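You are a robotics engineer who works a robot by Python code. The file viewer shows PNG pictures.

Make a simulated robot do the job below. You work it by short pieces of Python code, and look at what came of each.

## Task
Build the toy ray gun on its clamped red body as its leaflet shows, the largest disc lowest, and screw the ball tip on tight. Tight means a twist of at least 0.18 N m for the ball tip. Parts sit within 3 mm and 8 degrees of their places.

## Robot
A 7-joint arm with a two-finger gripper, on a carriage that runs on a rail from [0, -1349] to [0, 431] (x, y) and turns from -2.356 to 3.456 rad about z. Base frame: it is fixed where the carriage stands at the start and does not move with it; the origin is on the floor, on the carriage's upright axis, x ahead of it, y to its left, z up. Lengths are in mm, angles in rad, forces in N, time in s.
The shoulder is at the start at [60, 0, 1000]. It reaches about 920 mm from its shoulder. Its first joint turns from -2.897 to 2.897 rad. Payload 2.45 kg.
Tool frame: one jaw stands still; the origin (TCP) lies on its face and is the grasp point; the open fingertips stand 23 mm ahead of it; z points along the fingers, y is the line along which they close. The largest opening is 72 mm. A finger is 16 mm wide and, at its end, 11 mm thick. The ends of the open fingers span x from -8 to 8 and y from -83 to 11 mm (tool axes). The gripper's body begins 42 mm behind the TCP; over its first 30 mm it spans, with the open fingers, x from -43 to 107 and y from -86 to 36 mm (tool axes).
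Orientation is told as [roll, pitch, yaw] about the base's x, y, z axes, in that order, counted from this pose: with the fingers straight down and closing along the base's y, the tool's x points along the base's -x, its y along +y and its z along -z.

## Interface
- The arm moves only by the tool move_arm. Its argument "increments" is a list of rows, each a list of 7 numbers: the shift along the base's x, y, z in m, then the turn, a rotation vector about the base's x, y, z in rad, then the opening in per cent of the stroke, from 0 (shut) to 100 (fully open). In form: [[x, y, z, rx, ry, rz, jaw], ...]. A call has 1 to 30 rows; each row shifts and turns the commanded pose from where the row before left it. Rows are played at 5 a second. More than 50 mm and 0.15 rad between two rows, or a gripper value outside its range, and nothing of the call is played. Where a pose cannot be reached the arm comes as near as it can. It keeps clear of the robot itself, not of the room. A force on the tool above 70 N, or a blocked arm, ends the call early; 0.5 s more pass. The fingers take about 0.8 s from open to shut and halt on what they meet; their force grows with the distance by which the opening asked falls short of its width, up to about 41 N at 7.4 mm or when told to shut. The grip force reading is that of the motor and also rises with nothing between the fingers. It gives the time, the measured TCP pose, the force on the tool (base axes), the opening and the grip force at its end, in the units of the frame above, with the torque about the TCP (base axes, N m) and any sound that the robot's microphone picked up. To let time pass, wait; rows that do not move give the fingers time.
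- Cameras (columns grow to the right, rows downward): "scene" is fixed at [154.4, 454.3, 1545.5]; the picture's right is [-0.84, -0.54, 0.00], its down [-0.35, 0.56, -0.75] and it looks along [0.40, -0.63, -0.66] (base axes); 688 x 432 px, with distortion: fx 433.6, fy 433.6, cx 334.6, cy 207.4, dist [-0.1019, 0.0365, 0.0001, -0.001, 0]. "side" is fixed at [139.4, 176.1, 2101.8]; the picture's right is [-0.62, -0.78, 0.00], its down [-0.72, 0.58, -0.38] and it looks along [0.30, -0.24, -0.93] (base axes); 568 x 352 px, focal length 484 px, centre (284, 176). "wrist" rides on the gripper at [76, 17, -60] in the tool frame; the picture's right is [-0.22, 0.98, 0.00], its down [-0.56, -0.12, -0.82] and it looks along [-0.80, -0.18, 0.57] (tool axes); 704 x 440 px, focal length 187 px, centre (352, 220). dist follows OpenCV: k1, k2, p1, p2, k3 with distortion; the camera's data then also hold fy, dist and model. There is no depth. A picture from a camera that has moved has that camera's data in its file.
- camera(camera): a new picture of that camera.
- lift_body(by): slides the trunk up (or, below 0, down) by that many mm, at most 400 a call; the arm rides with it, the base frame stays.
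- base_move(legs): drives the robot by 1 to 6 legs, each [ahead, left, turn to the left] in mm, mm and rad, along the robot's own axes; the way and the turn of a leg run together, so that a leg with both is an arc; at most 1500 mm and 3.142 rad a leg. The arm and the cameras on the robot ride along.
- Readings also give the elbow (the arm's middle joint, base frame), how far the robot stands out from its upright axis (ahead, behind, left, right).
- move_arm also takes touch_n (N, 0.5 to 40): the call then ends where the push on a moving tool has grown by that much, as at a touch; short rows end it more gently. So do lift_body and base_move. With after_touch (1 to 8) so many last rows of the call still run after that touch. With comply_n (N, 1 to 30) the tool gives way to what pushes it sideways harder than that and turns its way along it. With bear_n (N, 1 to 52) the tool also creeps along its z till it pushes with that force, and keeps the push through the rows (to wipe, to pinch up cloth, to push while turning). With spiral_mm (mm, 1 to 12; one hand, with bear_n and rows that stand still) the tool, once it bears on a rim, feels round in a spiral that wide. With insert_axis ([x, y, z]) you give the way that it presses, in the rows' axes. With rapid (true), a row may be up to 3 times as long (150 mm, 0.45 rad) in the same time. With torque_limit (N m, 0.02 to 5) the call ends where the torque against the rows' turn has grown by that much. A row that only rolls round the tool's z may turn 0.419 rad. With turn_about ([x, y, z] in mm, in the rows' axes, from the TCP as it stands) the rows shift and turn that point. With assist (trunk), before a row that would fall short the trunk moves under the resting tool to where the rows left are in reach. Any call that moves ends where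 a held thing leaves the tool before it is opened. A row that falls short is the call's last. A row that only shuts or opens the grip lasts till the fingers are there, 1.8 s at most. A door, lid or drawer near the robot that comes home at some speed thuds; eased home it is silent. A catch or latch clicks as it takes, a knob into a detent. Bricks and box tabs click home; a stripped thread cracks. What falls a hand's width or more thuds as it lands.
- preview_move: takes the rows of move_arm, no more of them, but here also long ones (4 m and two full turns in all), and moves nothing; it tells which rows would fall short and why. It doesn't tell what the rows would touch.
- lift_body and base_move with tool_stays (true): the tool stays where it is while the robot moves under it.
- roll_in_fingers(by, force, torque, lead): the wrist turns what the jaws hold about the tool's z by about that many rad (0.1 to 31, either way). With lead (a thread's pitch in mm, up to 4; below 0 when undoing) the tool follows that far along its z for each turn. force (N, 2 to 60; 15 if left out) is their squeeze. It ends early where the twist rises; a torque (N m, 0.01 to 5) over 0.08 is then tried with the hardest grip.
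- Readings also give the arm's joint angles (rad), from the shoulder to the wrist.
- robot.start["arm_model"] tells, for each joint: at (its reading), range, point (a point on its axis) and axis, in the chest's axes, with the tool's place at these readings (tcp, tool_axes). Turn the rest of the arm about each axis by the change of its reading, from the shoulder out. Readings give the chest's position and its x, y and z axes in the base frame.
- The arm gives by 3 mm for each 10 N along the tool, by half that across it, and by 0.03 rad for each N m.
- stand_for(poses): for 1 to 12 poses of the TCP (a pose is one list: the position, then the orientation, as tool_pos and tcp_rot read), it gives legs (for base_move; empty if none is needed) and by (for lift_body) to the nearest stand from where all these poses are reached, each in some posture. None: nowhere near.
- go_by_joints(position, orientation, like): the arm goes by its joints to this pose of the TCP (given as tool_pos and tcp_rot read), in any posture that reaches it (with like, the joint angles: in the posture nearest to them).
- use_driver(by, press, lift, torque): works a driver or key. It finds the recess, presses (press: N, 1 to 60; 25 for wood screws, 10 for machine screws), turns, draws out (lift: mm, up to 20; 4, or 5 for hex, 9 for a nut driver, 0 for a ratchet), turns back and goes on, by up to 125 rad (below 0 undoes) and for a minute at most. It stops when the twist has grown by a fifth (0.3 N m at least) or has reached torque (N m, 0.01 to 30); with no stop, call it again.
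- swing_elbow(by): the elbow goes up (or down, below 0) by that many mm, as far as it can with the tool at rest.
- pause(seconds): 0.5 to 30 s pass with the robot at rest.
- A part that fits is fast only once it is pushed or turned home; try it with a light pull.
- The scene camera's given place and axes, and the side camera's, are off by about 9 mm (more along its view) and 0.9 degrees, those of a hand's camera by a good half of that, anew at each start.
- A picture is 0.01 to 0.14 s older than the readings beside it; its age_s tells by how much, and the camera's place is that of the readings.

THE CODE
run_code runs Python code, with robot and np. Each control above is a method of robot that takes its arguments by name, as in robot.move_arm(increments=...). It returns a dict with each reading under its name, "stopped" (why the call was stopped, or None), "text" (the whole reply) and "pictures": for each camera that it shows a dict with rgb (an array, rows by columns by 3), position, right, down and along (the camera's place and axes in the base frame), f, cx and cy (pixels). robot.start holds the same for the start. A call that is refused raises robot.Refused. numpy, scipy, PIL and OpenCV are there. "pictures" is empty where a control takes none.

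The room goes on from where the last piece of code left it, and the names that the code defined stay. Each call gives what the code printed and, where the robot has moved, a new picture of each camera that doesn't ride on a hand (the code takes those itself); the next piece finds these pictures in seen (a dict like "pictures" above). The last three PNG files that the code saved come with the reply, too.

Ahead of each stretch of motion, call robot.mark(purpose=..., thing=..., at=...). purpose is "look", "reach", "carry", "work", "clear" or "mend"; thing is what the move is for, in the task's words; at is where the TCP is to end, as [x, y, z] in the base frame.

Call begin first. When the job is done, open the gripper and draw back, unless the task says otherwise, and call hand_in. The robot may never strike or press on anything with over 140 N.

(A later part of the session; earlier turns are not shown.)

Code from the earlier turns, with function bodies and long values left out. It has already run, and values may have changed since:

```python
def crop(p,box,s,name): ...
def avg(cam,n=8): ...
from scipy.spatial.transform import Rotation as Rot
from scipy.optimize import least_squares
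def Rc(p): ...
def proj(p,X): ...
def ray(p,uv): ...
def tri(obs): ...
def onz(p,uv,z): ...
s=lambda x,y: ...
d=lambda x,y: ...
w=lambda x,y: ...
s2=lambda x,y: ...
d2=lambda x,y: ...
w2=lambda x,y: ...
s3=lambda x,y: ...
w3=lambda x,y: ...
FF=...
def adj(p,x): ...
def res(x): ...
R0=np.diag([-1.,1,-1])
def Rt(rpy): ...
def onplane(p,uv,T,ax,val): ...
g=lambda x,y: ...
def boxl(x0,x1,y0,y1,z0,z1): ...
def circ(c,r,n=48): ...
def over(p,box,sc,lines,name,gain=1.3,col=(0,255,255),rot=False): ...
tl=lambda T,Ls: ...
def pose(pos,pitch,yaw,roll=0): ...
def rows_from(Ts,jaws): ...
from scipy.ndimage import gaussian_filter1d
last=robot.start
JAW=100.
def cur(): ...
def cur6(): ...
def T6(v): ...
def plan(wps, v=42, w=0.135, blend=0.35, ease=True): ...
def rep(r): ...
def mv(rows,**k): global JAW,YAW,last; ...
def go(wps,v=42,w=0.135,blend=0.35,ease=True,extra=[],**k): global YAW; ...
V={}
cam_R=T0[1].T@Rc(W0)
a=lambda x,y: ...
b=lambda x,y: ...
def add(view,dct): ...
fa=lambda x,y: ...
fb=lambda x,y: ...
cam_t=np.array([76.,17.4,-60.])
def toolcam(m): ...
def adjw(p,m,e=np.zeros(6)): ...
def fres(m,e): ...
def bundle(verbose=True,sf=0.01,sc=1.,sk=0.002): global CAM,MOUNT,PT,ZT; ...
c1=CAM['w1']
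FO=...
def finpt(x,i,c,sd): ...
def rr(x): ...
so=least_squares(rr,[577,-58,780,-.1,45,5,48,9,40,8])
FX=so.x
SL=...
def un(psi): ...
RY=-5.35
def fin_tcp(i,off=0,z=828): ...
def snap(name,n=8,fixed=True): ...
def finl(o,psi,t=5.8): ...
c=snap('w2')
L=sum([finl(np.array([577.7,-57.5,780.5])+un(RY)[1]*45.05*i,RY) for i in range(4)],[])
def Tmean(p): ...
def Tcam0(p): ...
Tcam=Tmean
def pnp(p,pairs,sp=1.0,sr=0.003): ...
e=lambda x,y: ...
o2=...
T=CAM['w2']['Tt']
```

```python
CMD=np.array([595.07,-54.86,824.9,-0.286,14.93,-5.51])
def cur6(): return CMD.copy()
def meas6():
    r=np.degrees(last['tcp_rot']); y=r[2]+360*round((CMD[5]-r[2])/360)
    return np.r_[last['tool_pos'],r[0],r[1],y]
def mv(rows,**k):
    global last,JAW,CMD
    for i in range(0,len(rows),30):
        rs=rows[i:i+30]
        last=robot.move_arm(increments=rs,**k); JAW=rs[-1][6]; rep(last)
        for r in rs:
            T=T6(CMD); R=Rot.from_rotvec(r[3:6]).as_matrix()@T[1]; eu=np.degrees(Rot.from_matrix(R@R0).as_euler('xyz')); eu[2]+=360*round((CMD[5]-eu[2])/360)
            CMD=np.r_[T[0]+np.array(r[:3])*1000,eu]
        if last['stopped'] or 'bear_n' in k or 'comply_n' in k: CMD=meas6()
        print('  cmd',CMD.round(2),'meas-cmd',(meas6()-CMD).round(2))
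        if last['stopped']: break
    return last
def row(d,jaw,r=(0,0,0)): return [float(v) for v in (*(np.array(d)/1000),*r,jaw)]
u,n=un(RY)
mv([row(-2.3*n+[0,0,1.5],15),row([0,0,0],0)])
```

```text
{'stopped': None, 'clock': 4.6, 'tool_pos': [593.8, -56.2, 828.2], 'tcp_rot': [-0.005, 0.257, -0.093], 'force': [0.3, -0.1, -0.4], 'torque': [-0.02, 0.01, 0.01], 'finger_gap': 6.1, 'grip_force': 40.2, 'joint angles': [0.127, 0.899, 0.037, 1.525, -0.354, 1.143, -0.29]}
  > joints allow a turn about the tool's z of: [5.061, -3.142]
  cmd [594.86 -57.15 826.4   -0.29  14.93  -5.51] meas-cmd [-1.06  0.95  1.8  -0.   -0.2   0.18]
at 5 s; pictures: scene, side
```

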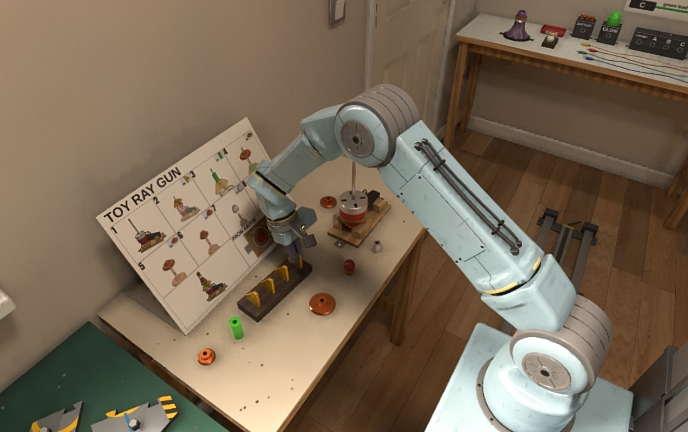

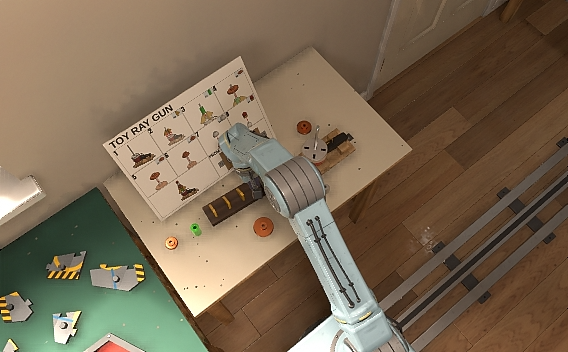

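```python
c3=snap('w3')
ROD=np.array([555.5,-248.8,865.1])
def slot_tcp(psi,z,r=31,off=3.0):
    u,n=un(psi); q=ROD+u*r+n*off; q[2]=z; return q
robot.mark(purpose='carry',thing='first fin',at=slot_tcp(45,913).tolist())
q=CMD.copy()
mv([row([0,0,6],0),row([0,0,14],0),row([0,0,20],0)])
if not last['stopped']:
    go([[q[0],q[1]-10,905,0,15,0,0],[*(slot_tcp(45,995)+[8,55,0]),0,15,38,0],[*slot_tcp(45,985),0,15,45,0],[*slot_tcp(45,945),0,15,45,0]])
c=snap('w4')
over(c3,(200,60,704,330),3,[],'a.png',1.5)
over(c,(0,0,704,440),2,[],'b.png',1.3)
```

```text
cam-derived [593.26 -57.43 827.63] [-0.28 14.71 -5.44]
{'stopped': None, 'clock': 5.7, 'tool_pos': [594.5, -58.2, 867.8], 'tcp_rot': [-0.007, 0.257, -0.093], 'force': [-0.2, -0.3, -0.2], 'torque': [-0.02, 0.03, 0.0], 'finger_gap': 6.1, 'grip_force': 40.0, 'joint angles': [0.126, 0.833, 0.035, 1.517, -0.379, 1.236, -0.325]}
  > joints allow a turn about the tool's z of: [5.236, -3.142]
  cmd [594.86 -57.15 866.4   -0.29  14.93  -5.51] meas-cmd [-0.36 -1.05  1.4  -0.12 -0.2   0.18]
{'stopped': None, 'clock': 7.9, 'tool_pos': [574.7, -226.5, 947.5], 'tcp_rot': [0.005, 0.266, 0.782], 'force': [-0.1, 0.1, -0.5], 'torque': [0.01, -0.03, 0.0], 'finger_gap': 6.1, 'grip_force': 39.7, 'joint angles': [0.401, 0.721, 0.106, 1.477, -0.707, 1.297, -1.279]}
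  > joints allow a turn about the tool's z of: [6.283, -1.92]
  cmd [ 575.3  -224.76  945.     -0.     15.     45.  ] meas-cmd [-0.6  -1.74  2.5   0.29  0.24 -0.19]
cam-derived [ 574.65 -225.95  946.43] [ 0.16 15.22 44.71]
at 8 s; pictures: scene, side, a.png, b.png
```

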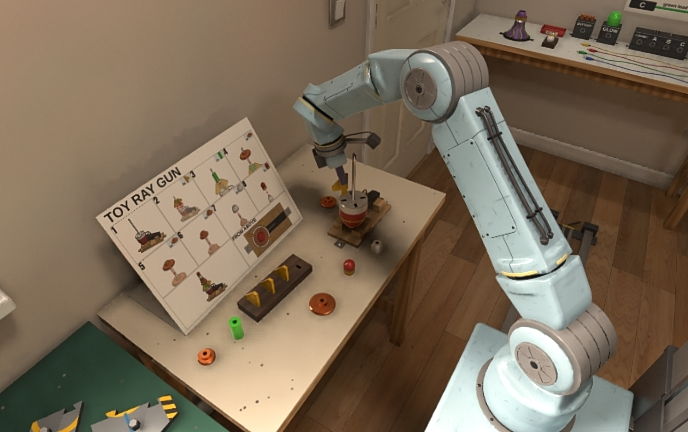

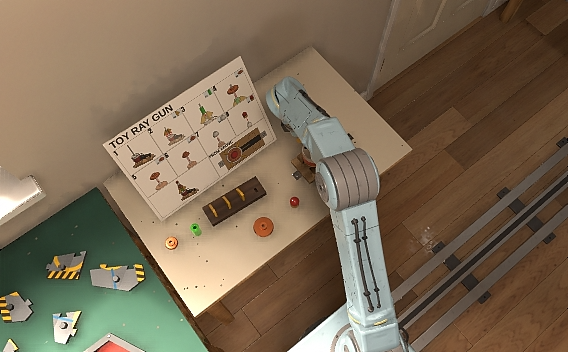

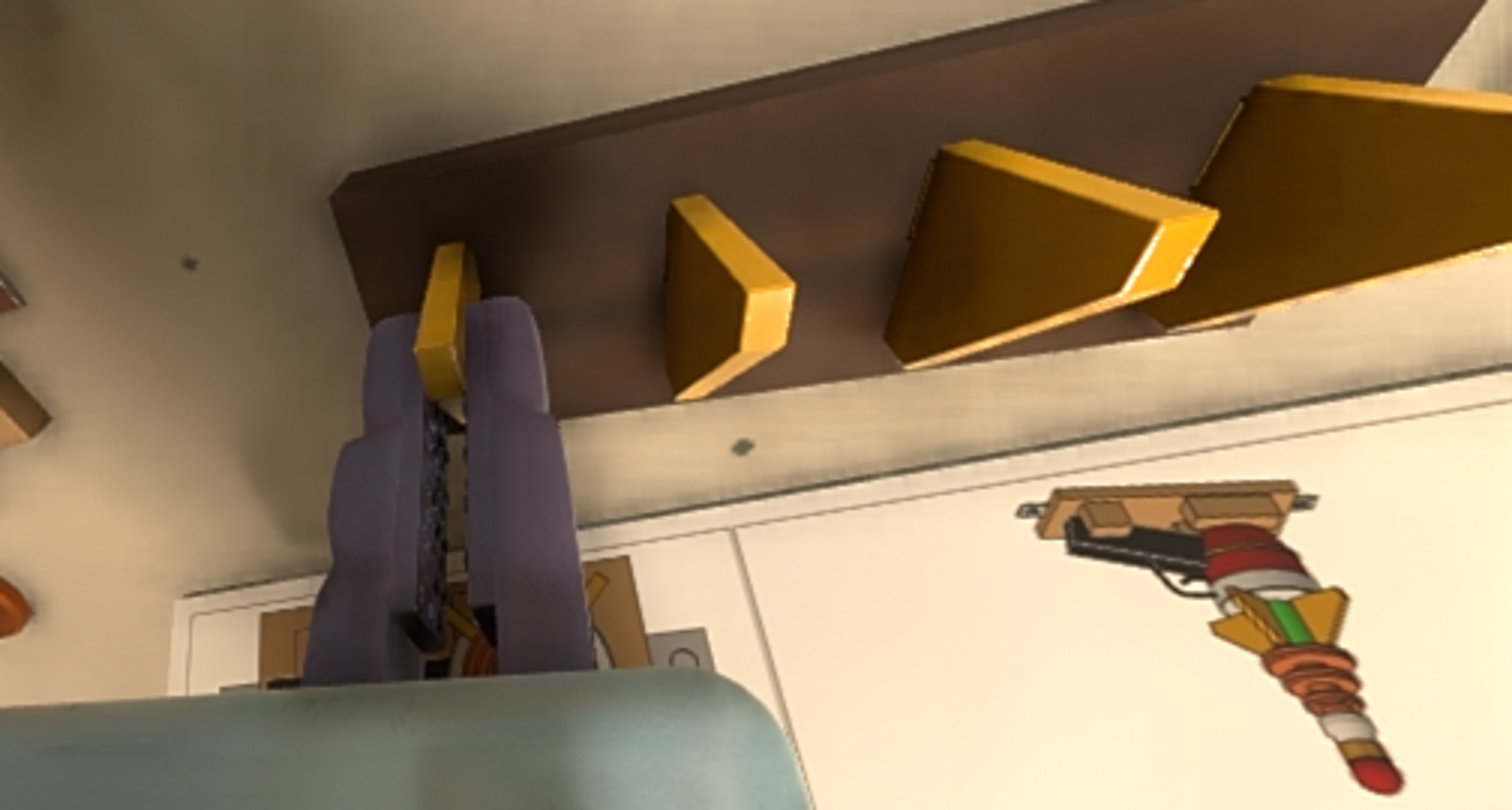

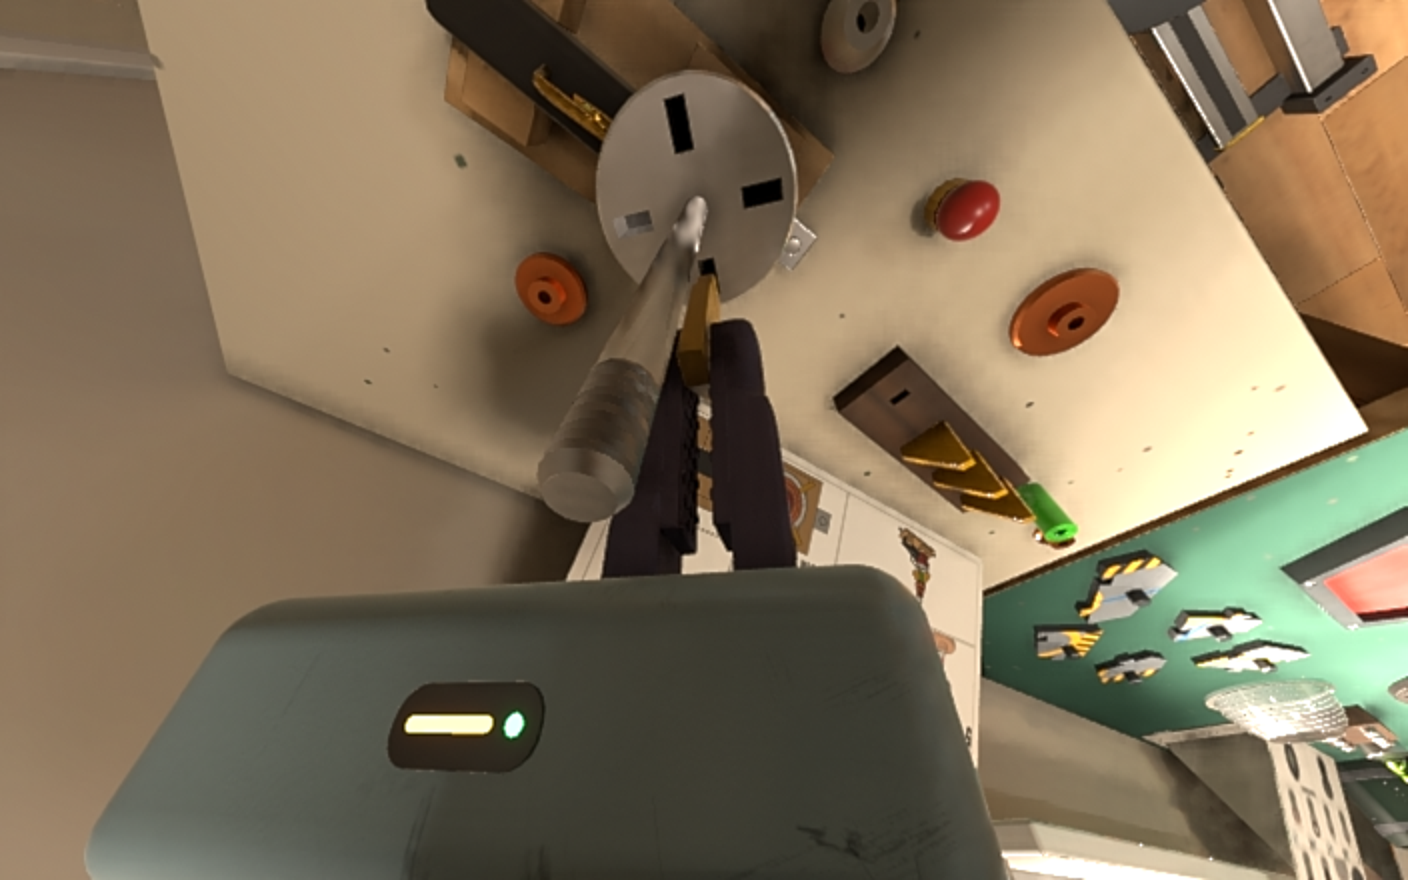

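```python
c4=c
over(c4,(280,20,430,200),8,[],'a.png',1.5)
over(c4,(400,120,570,290),7,[],'b.png',1.5)
over(V['w4']['scene'],(305,120,395,235),11,[],'c.png',1.6)
```

```text
at 8 s; pictures: a.png, b.png, c.png
```

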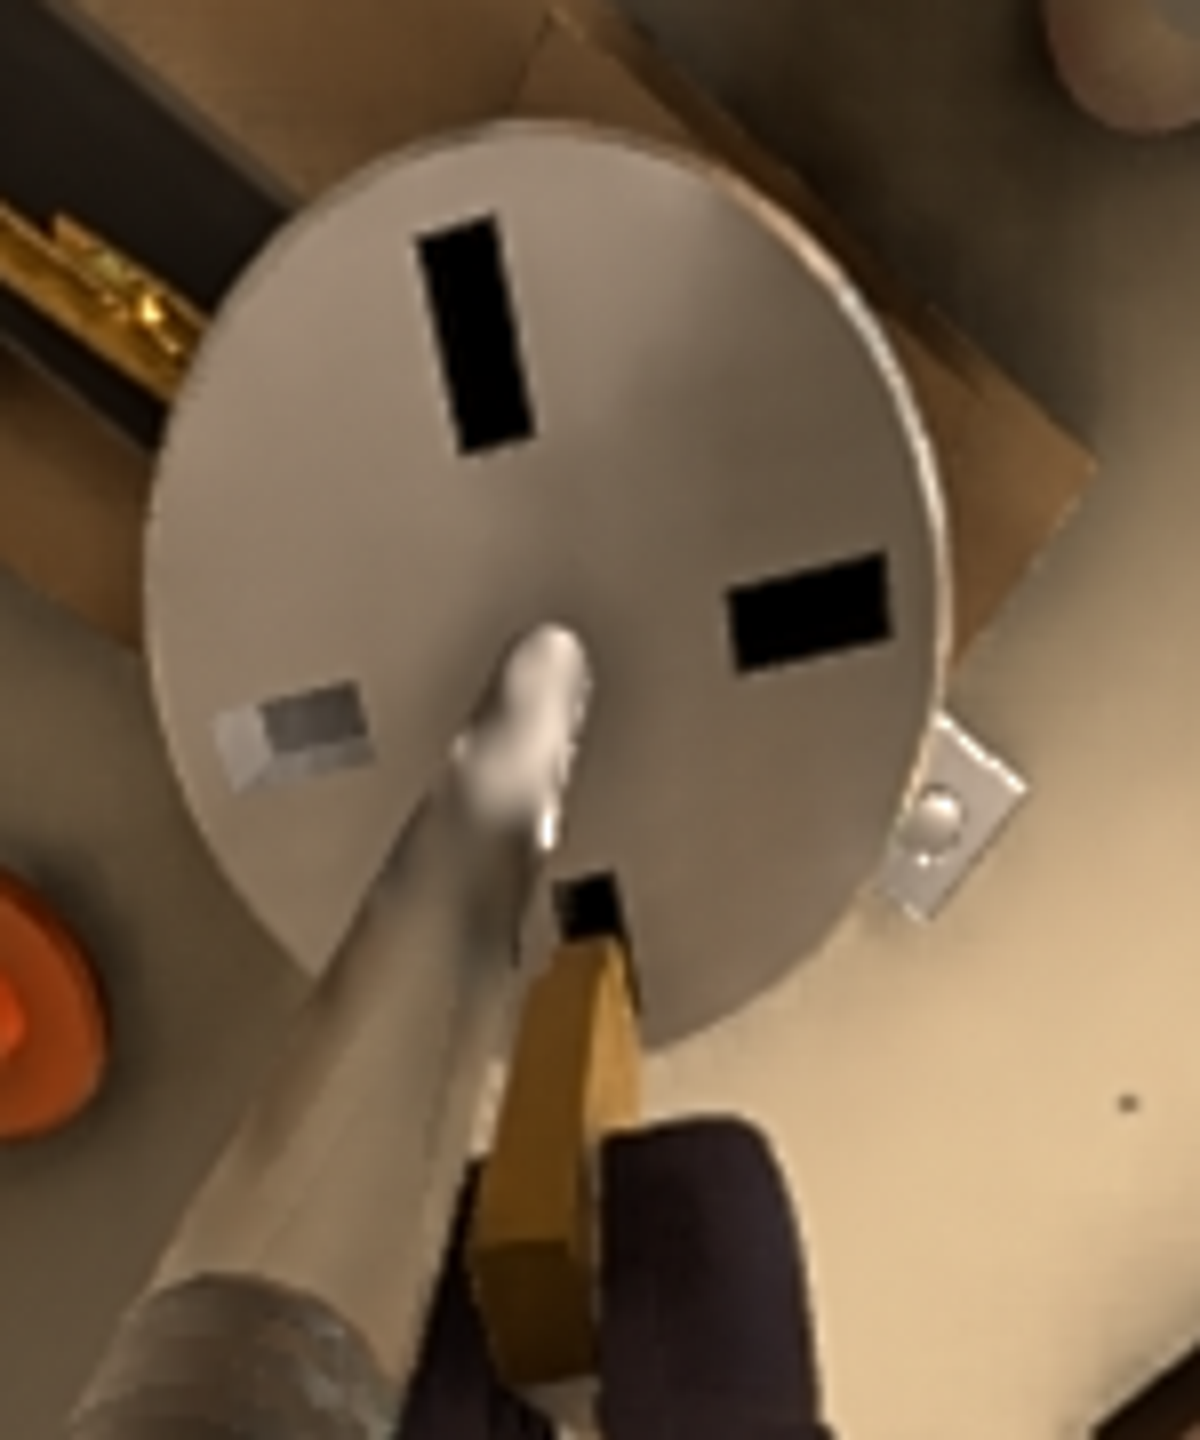

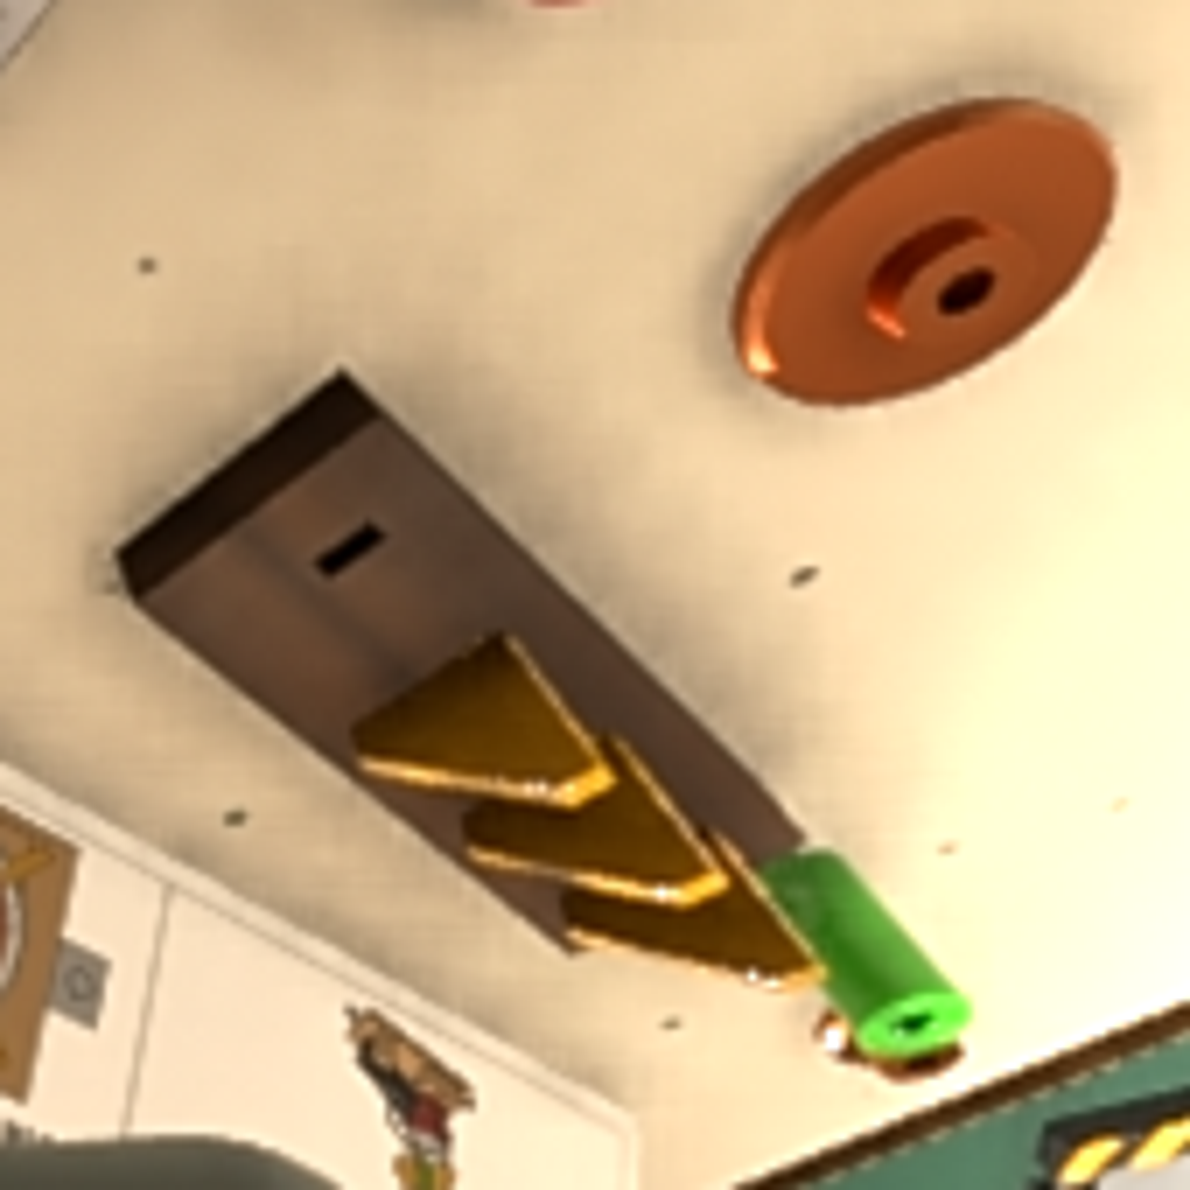

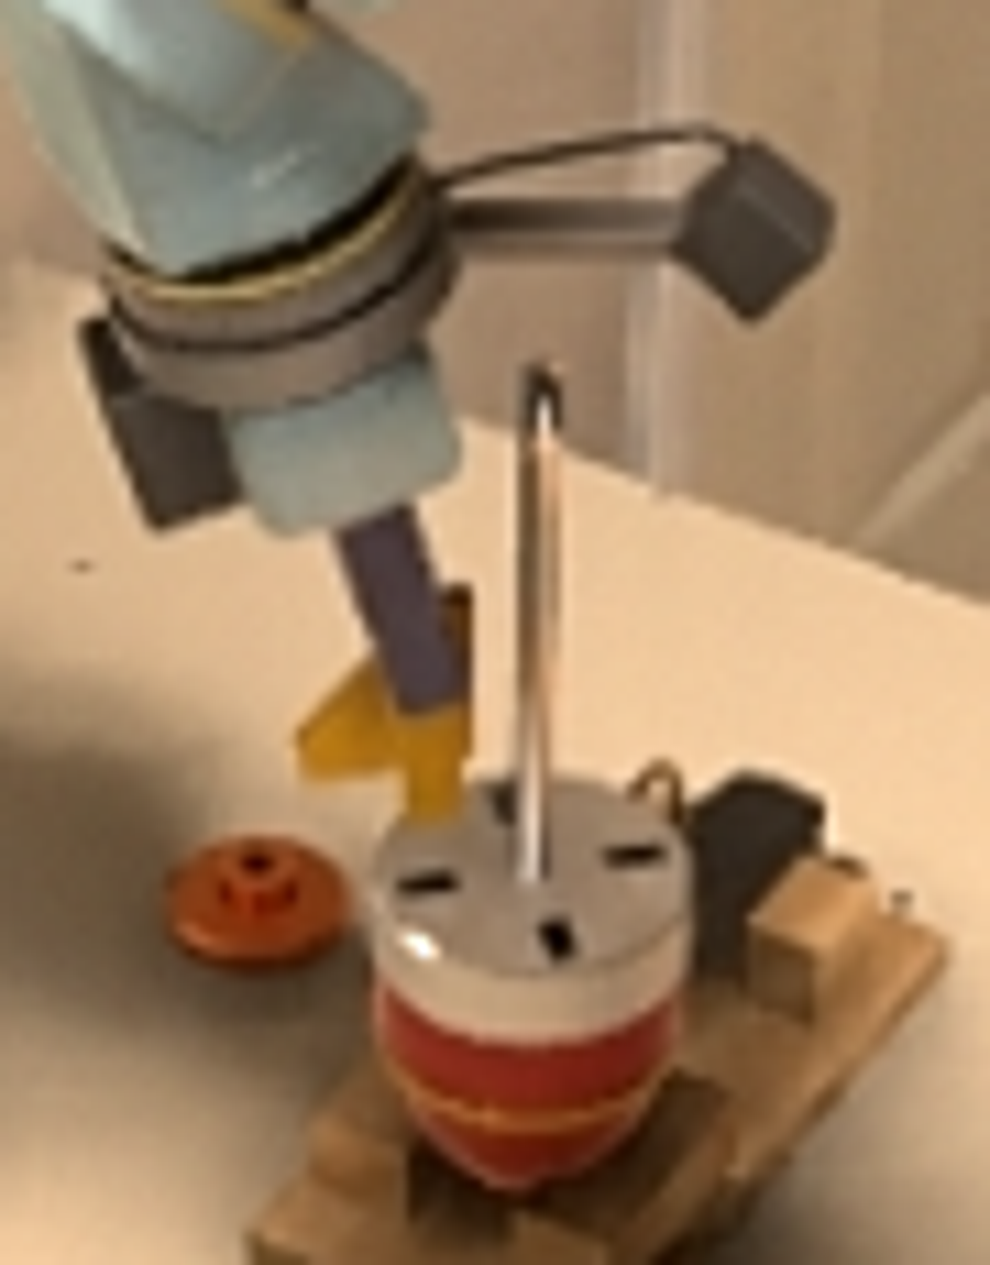

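```python
ga=lambda x,y:(280+x/8,20+y/8); gb=lambda x,y:(400+x/7,120+y/7)
S4={-135:[ga(414,236),ga(460,458),ga(537,437),ga(496,213)],135:[ga(886,550),ga(892,638),ga(734,674),ga(725,591)],-45:[ga(359,680),ga(376,761),ga(232,794),ga(211,716)]}
# w1 corner orders: 135: outer(-x side), outer(+y side), inner(+), inner(-)
for k,order in {135:[0,1,2,3],-135:[3,2,1,0],-45:[0,1,2,3]}.items():
    for j in range(4):
        add('w4',{'s%d_%d'%(k,j):S4[k][j]}); add('w1',{'s%d_%d'%(k,j):SL[k][order[j]]})
add('w4',{'slotA':np.mean(S4[135],0),'slotB':np.mean(S4[-135],0),'k2':gb(148,265),'k1':gb(804,576),'k3':gb(235,818),'k5':gb(671,1023),'k6':gb(948,849),'k8':gb(1120,804),'big':gb(966,292),'green':gb(913,1022),'mid':w2(545,297),'cone':w2(867.5,20),'k9':w2(917.5,34),'b1':ga(1099,465),'R0':gb(381,412),'R3':gb(133,599),'R2':gb(572,956),'T2':w2(227,372)})
add('w3',{'F1_0_-1':e(672,199),'F1_0_1':e(703,193),'F1_1_-1':e(747,293),'F1_1_1':e(796,284),'F1_2_-1':e(741,355),'F1_2_1':e(786,347),'F1_3_-1':e(675,402),'F1_3_1':e(703,398),'F2_0_-1':e(940,146),'F2_0_1':e(975,139),'F2_1_-1':e(1159,223),'F2_1_1':e(1220,210),'k2':e(189,263),'k3':e(742,447),'R0':e(329,198)})
bundle(True,0.003,0.5,0.001)
zr=np.mean([PT[k][2] for k in('R0','R2','R3')]); rs=onz(CAM['w4'],gb(351,550),zr); print('rack slot',rs)
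T3=CAM['w3']['Tt']; T4=CAM['w4']['Tt']; tab=T3[1].T@(rs-T3[0]); print('tab in tool',tab,'now',T4[0]+T4[1]@tab,T3[0],T4[0])
for k in S4: print(k,np.mean([PT['s%d_%d'%(k,j)] for j in range(4)],0))
```

```text
cost 69.93698995950044 table 759.4349647384296
[[-0.4414 -7.1841 -1.4939  0.0059 -0.0063  0.0041]
 [ 1.057   0.0674 -8.6156  0.0037 -0.0048  0.0082]]
[-8.8459 -5.1852  4.4049  0.0011 -0.0012 -0.004  -0.0036  0.206  -0.4652  0.0005] [ 26.89 -30.92   7.68   0.73]
w0 [-0.104  -0.1203  0.4046  0.0009  0.0002  0.0002]
w1 [ 0.0058 -0.701  -0.3379 -0.0016 -0.0006  0.0002]
w2 [-0.3358  0.7109 -0.2056  0.0002 -0.0001 -0.0015]
w3 [ 0.623  -0.117   0.0219  0.0008 -0.0004 -0.0002]
w4 [-0.1371  0.2839  0.1899 -0.      0.0015  0.0006]
big [489.7 -12.2 777.2] 0.19
green [594.3 144.3 806.9] 0.37
small [611.5 220.  777. ] 0.13
cone [ 471.  -223.8  781.9] 0.82
mid [ 665.7 -304.2  778.4] 0.28
slotA [ 538.9 -232.9  864.6] 0.21
slotB [ 538.9 -266.3  864.4] 0.25
slotC [ 572.  -232.2  865.3] 0.27
k1 [539.6  46.5 759.5] 0.15
k2 [ 570.6 -128.2  759.4] 0.18
k3 [666.    4.1 759.4] 0.36
k4 [509.4 170.8 759.3] 0.16
k5 [650.9 178.3 759.4] 0.16
k6 [565.8 163.4 759.4] 0.17
k7 [ 457.1 -348.5  759.5] 0.12
k8 [533.4 179.6 759.5] 0.16
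b1 [ 510.8 -199.6  770.3] 0.32
b2 [ 600.2 -199.6  771.3] 0.24
Ltl [ 832.9  209.5 1025.7] 0.48
Ltr [ 836.7 -212.  1025.1] 0.16
Lbr [ 689.9 -216.   756.6] 0.14
Lbl [682.8 207.6 764.2] 0.51
T1 [ 405.9 -517.1  759.4] 0.26
T2 [ 894.9 -520.1  759.4] 2.02
T3 [891.9 281.4 759.5] 0.64
k9 [ 456.6 -198.4  759.5] 0.48
k10 [588.8 161.8 759.4] 0.11
k11 [697.9 227.4 759.6] 0.37
F0_1_-1 [579.1 -62.2 821.7] 0.24
F0_1_1 [579.6 -56.  822.8] 0.28
F0_0_-1 [577.2 -60.7 784.3] 0.06
F0_0_1 [578.  -55.4 784.1] 0.03
F1_0_-1 [581.5 -16.8 783.2] 0.17
F1_0_1 [582.3 -11.2 782.7] 0.28
F1_1_-1 [582.2 -16.7 825.4] 0.62
F1_1_1 [583.  -10.7 824.7] 0.08
F1_2_-1 [591.9 -17.2 824.5] 0.21
F1_2_1 [592.6 -11.2 824. ] 0.3
F1_3_-1 [621.8 -20.2 790.6] 0.31
F1_3_1 [623.2 -14.  789.4] 0.33
F2_0_-1 [586.7  29.  780.5] 0.15
F2_0_1 [587.3  34.5 780.4] 0.33
F2_1_-1 [586.7  28.5 824.5] 0.44
F2_1_1 [587.5  35.1 823.5] 0.28
F2_2_-1 [595.6  28.3 824.3] 0.9
F2_2_1 [596.4  34.3 823.9] 1.07
F2_3_-1 [627.4  25.9 787.9] 0.13
R0 [563.5 -79.8 780.8] 0.36
R3 [622.9 -85.3 780.6] 0.54
R2 [639.3  94.2 781.8] 0.16
s135_0 [ 532.  -230.3  864.6] 0.2
s135_1 [ 536.5 -225.8  864.4] 0.06
s135_2 [ 546.  -235.6  864.6] 0.04
s135_3 [ 541.5 -239.9  864.8] 0.08
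s-135_0 [ 536.3 -273.2  864.6] 0.22
s-135_1 [ 546.1 -263.5  864.7] 0.03
s-135_2 [ 541.7 -259.   864.8] 0.31
s-135_3 [ 532.  -268.7  864.4] 0.35
s-45_0 [ 564.8 -263.2  864.9] 0.12
s-45_1 [ 569.5 -258.9  865.1] 0.08
s-45_2 [ 579.2 -269.   864.9] 0.44
s-45_3 [ 574.4 -273.2  864.8] 0.53
rack slot [587.12577829 -58.77656935 781.06199392]
tab in tool [-5.42588447 -1.68192289 46.74795011] now [ 570.53816587 -231.7189112   900.09052419] [593.88189279 -57.54204849 827.65030578] [ 574.51371187 -225.66345746  946.6218732 ]
-135 [ 539.01447979 -266.09474384  864.6374474 ]
135 [ 539.00451999 -232.90253102  864.60205609]
-45 [ 571.9881587  -266.09309572  864.91943001]
at 8 s; pictures: none, as the robot has not moved
```

```python
ROD=np.array([555.5,-249.5,864.7])
tc=toolcam(MOUNT); I=(np.zeros(3),np.eye(3))
up=np.array([np.sin(np.radians(14.75)),0,-np.cos(np.radians(14.75))]); inn=np.array([np.cos(np.radians(14.75)),0,np.sin(np.radians(14.75))])
def hit(c,uv,nrm,val):
    dd=ray(c,uv); return c['position']+dd*(val-c['position']@nrm)/(dd@nrm)
for nm,uv,h in [('top-',ga(472,1246),824.5),('top+',ga(569,1239),824.5),('top2-',ga(503,1384),824.5),('top2+',ga(592,1374),824.5),('bot-',ga(554,941),780.8),('bot+',ga(606,938),780.8),
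  ('w3 top-',e(414,350),824.5),('w3 top+',e(454,345),824.5),('w3 bot-',e(438,244),780.8),('w3 bot+',e(463,241),780.8)]:
    X=hit(tc,uv,up,h-827.65); print(nm,X.round(2),'inward',(X@inn).round(2))
print(tab@inn)
Ss=dict(CAM['S']); Ss['rgb']=V['w4']['scene']['rgb']
for uv in [(470,590),(470,755),(461,818),(408,826),(303,778),(293,740),(545,365)]:
    X=onplane(Ss,(305+uv[0]/11,120+uv[1]/11),T4,1,-2); print(uv,X.round(1),(X@inn).round(1),(X@up).round(1))
```

```text
top- [13.79 -5.35  6.89] inward 15.09
top+ [13.27 -0.01  6.75] inward 14.55
top2- [ 5.15 -5.77  4.61] inward 6.16
top2+ [ 4.94 -0.49  4.56] inward 5.93
bot- [ 4.99 -3.2  49.76] inward 17.5
bot+ [ 4.48  0.72 49.63] inward 16.96
w3 top- [13.45 -5.89  6.8 ] inward 14.74
w3 top+ [13.2   0.06  6.73] inward 14.48
w3 bot- [ 3.3  -5.63 49.32] inward 15.75
w3 bot+ [ 2.93 -0.48 49.22] inward 15.36
6.655039626576755
(470, 590) [14.  -2.   5.6] 15.0 -1.9
(470, 755) [ 2.8 -2.  48.4] 15.0 -46.1
(461, 818) [-3.5 -2.  64.5] 13.0 -63.2
(408, 826) [-14.9  -2.   61.5] 1.2 -63.3
(303, 778) [-32.5  -2.   38.6] -21.6 -45.6
(293, 740) [-31.7  -2.   27.8] -23.5 -34.9
(545, 365) [ 42.7  -2.  -42.7] 30.5 52.1
at 8 s; pictures: none, as the robot has not moved
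```

```python
from scipy.ndimage import map_coordinates, gaussian_filter
def slotl(psi,L=13.8,Wd=6.3):
    u,n=un(psi); c=ROD+u*23.4
    return np.array([c+u*a*L/2+n*b_*Wd/2 for a,b_ in[(-1,-1),(1,-1),(1,1),(-1,1),(-1,-1)]])
def edge_samples(polys,step=1.0,marg=0.8):
    X=[];D=[]
    for P_ in polys:
        for A,B in zip(P_[:-1],P_[1:]):
            l=np.linalg.norm(B-A)
            for t in (np.arange(marg,l-marg+1e-6,step) if l>2*marg+step else [l/2]): X.append(A+(B-A)*t/l); D.append((B-A)/l)
    return np.array(X),np.array(D)
def find_edges(c,X,D,rng,img=None):
    if img is None: img=gaussian_filter(c['rgb'],(0.5,0.5,0))
    U=proj(c,X); Tn=proj(c,X+0.1*D)-U; Tn/=np.linalg.norm(Tn,axis=1)[:,None]; N=np.c_[-Tn[:,1],Tn[:,0]]
    ts=np.arange(-rng,rng+.01,0.1); Q=U[:,None]+N[:,None]*ts[None,:,None]-0.5
    def sm(Q): return np.stack([map_coordinates(img[...,k],[Q[...,1],Q[...,0]],order=1,mode='nearest') for k in range(3)],-1)
    G=np.linalg.norm(sm(Q+N[:,None]*0.6)-sm(Q-N[:,None]*0.6),axis=-1); G=gaussian_filter1d(G,4,axis=1)
    j=G.argmax(1); st=G.max(1); ok=(j>1)&(j<len(ts)-2)&(st>6)&(U[:,0]>3)&(U[:,0]<img.shape[1]-3)&(U[:,1]>3)&(U[:,1]<img.shape[0]-3)
    return U+N*ts[j][:,None],N,ok,st
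def specks(c,rng=3):
    g=c['rgb'].mean(2); dg=gaussian_filter(g,3)-gaussian_filter(g,0.8); out=[]
    for k,X in PT.items():
        if k[0]!='k' or (X-c['position'])@c['along']<30: continue
        u_,v_=proj(c,X)[0]; i,j=int(v_),int(u_)
        if not(10<i<430 and 10<j<694): continue
        sub=dg[i-rng:i+rng+1,j-rng:j+rng+1]; di,dj=np.unravel_index(sub.argmax(),sub.shape); i+=di-rng; j+=dj-rng
        ring=np.r_[g[i-6,j-6:j+7],g[i+6,j-6:j+7],g[i-6:i+7,j-6],g[i-6:i+7,j+6]]
        if dg[i,j]<5 or ring.std()>7 or ring.mean()<55: continue
        wgt=np.clip(dg[i-4:i+5,j-4:j+5]-0.3*dg[i,j],0,None); yy,xx=np.mgrid[i-4:i+5,j-4:j+5]+0.5
        out.append((k,X,np.array([(wgt*xx).sum(),(wgt*yy).sum()])/wgt.sum()))
    return out
def locate(p,polys,use_specks=True,rngs=(3.5,2.5,1.5,1.2)):
    e_=np.zeros(6); X,D=edge_samples(polys) if polys else (None,None)
    for rng in rngs:
        c=adjw(p,MOUNT,e_); sp=specks(c) if use_specks else []
        if polys: U,N,ok,st=find_edges(c,X,D,rng)
        def rs(e_):
            c=adjw(p,MOUNT,e_); r=[e_[:3]/0.8,e_[3:]/0.0015]
            if polys: r.append(((proj(c,X[ok])-U[ok])*N[ok]).sum(1)/0.6)
            if sp: r.append((proj(c,[q[1] for q in sp])-[q[2] for q in sp]).ravel()/0.4)
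            return np.concatenate(r)
        so=least_squares(rs,e_,loss='cauchy',f_scale=1.5,x_scale=[1,1,1,.002,.002,.002]); e_=so.x
    c=adjw(p,MOUNT,e_); print('locate',e_.round(4),'n',(ok.sum(),len(ok)) if polys else 0,[q[0] for q in sp],'rms',np.sqrt(np.median(so.fun**2)).round(2),'tool',c['Tt'][0].round(2),np.degrees(Rot.from_matrix(c['Tt'][1]@R0).as_euler('xyz')).round(2),'tool-cmd',(c['Tt'][0]-CMD[:3]).round(2)); return c
TAB=inn*6.8-up*63+[0,-2.9,0]
def tab_err(c,psi):
    u,n=un(psi); X=c['Tt'][0]+c['Tt'][1]@TAB; dd=ROD+u*23.4-X; print('to slot: radial %.2f side %.2f down %.2f'%(dd@u,dd@n,-dd[2]),'fin up',(c['Tt'][1]@up).round(4)); return dd
c=locate(V['w4'],[slotl(k) for k in(135,-135,-45)]); dd=tab_err(c,45)
go([[*(CMD[:3]+dd+[0,0,3.5]),-0.1,14.6,45.2,0]],v=10)
snap('w5'); c=locate(V['w5'],[slotl(k) for k in(135,-135,-45)]); dd=tab_err(c,45)
def tabl(T): return tl(T,[np.array([TAB+inn*a*6+[0,b_*2.4,0] for a,b_ in[(-1,-1),(1,-1),(1,1),(-1,1),(-1,-1)]])])
over(c,(260,0,450,200),6,[slotl(k) for k in(45,135,-135,-45)]+tabl(c['Tt']),'a.png',1.5)
over(V['w5']['scene'],(305,120,395,235),9,[],'c.png',1.6)
```

```text
locate [-0.2801  0.2753 -0.0924  0.0002  0.0004  0.001 ] n (np.int64(101), 108) ['k1', 'k2', 'k4', 'k5', 'k6', 'k8'] rms 0.18 tool [ 574.37 -225.67  946.34] [ 0.19 15.23 44.78] tool-cmd [-0.93 -0.91  1.34]
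to slot: radial 0.54 side -0.84 down 18.69 fin up [0.0082 0.0036 1.    ]
{'stopped': None, 'clock': 8.8, 'tool_pos': [575.1, -224.2, 930.1], 'tcp_rot': [0.001, 0.257, 0.789], 'force': [0.0, 0.1, -0.7], 'torque': [0.01, 0.0, 0.01], 'finger_gap': 6.1, 'grip_force': 39.8, 'joint angles': [0.405, 0.74, 0.112, 1.492, -0.696, 1.248, -1.258]}
  > joints allow a turn about the tool's z of: [6.283, -1.92]
  cmd [ 576.28 -224.97  929.81   -0.1    14.6    45.2 ] meas-cmd [-1.18  0.77  0.29  0.16  0.13  0.01]
cam-derived [ 575.35 -224.28  930.42] [ 0.1  14.76 45.22]
locate [-0.0124 -1.2211  0.2796 -0.0001  0.0004  0.0004] n (np.int64(102), 108) ['k1', 'k2', 'k3', 'k4', 'k8'] rms 0.18 tool [ 575.33 -225.5   930.7 ] [ 0.11 14.78 45.25] tool-cmd [-0.94 -0.53  0.89]
to slot: radial -0.78 side -0.14 down 3.00 fin up [ 0.0017 -0.001   1.    ]
at 9 s; pictures: scene, side, a.png, c.png
```

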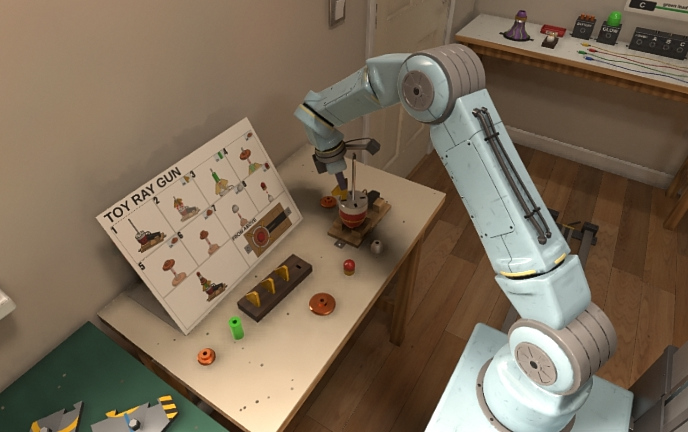

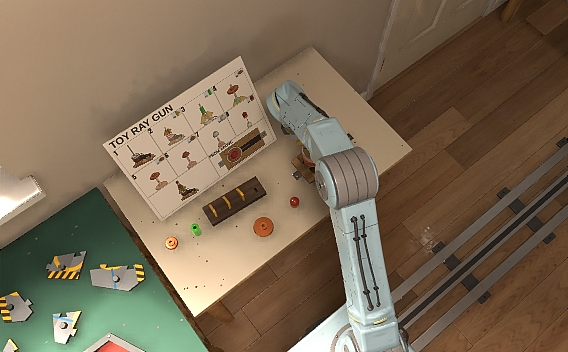

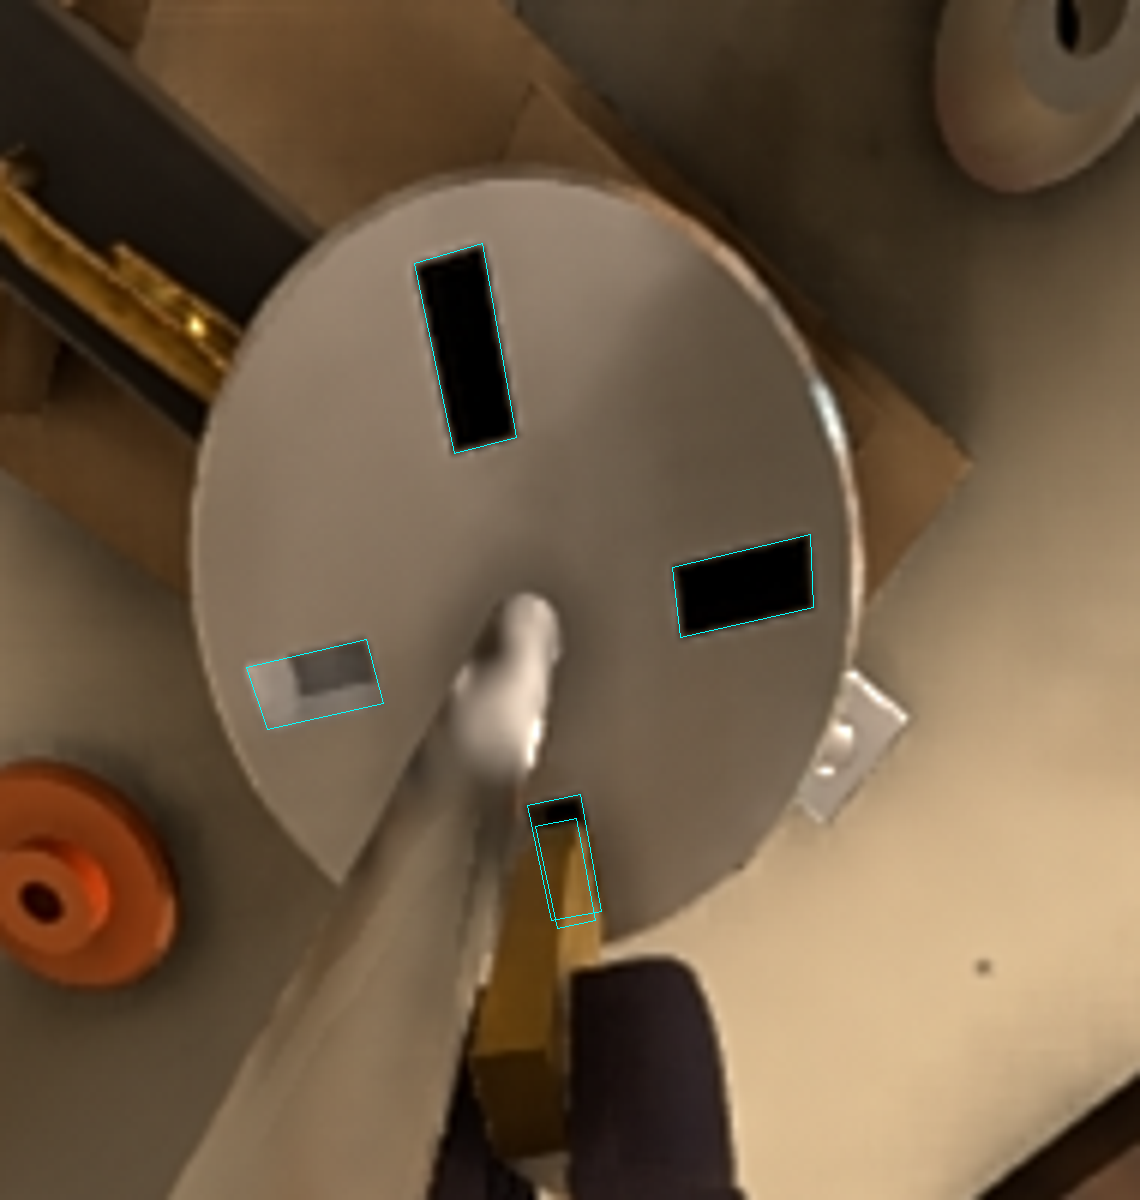

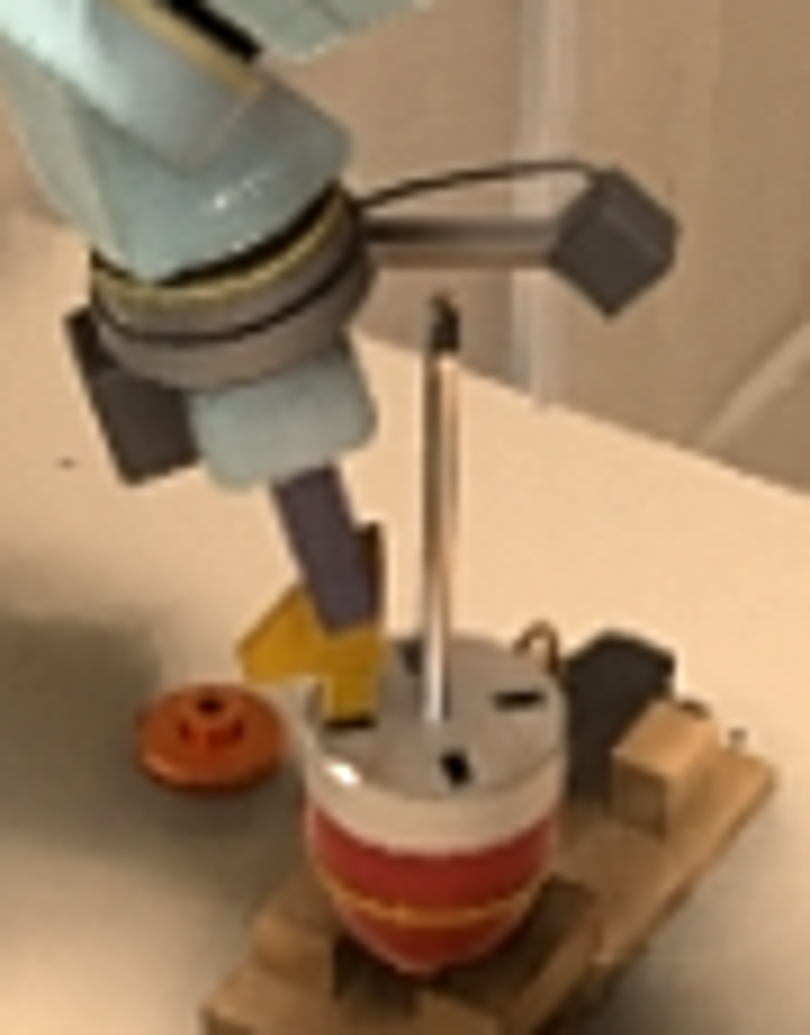

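```python
robot.mark(purpose='work',thing='first fin',at=[575,-226,911])
mv([row([dd[0]*.9,dd[1]*.9,-1.5],0)]+[row([0,0,-3],0)]*7,touch_n=8)
snap('w6'); c=locate(V['w6'],[slotl(k) for k in(135,-135,-45)]); dd=tab_err(c,45)
over(c,(240,0,470,230),5,[slotl(k) for k in(45,135,-135,-45)],'a.png',1.5)
over(V['w6']['scene'],(305,120,395,235),9,[],'c.png',1.6)
```

```text
{'stopped': None, 'clock': 10.9, 'tool_pos': [575.9, -225.3, 911.3], 'tcp_rot': [-0.001, 0.254, 0.789], 'force': [0.9, 1.0, 3.7], 'torque': [0.01, -0.01, 0.01], 'finger_gap': 6.1, 'grip_force': 39.9, 'joint angles': [0.407, 0.766, 0.11, 1.511, -0.688, 1.189, -1.223]}
  > joints allow a turn about the tool's z of: [6.283, -1.92]
  cmd [ 575.87 -225.55  907.31   -0.1    14.6    45.2 ] meas-cmd [ 0.03  0.25  3.99  0.04 -0.05  0.01]
cam-derived [ 575.89 -224.77  910.08] [-0.03 14.58 45.14]
locate [-0.7716 -1.4118 -0.232  -0.0005  0.0007  0.0013] n (np.int64(105), 108) ['k1', 'k2', 'k4', 'k6', 'k8'] rms 0.33 tool [ 575.11 -226.19  909.85] [-0.02 14.63 45.22] tool-cmd [-0.76 -0.63  2.54]
to slot: radial -0.29 side 0.33 down -17.86 fin up [-0.0017 -0.0011  1.    ]
at 11 s; pictures: scene, side, a.png, c.png
```

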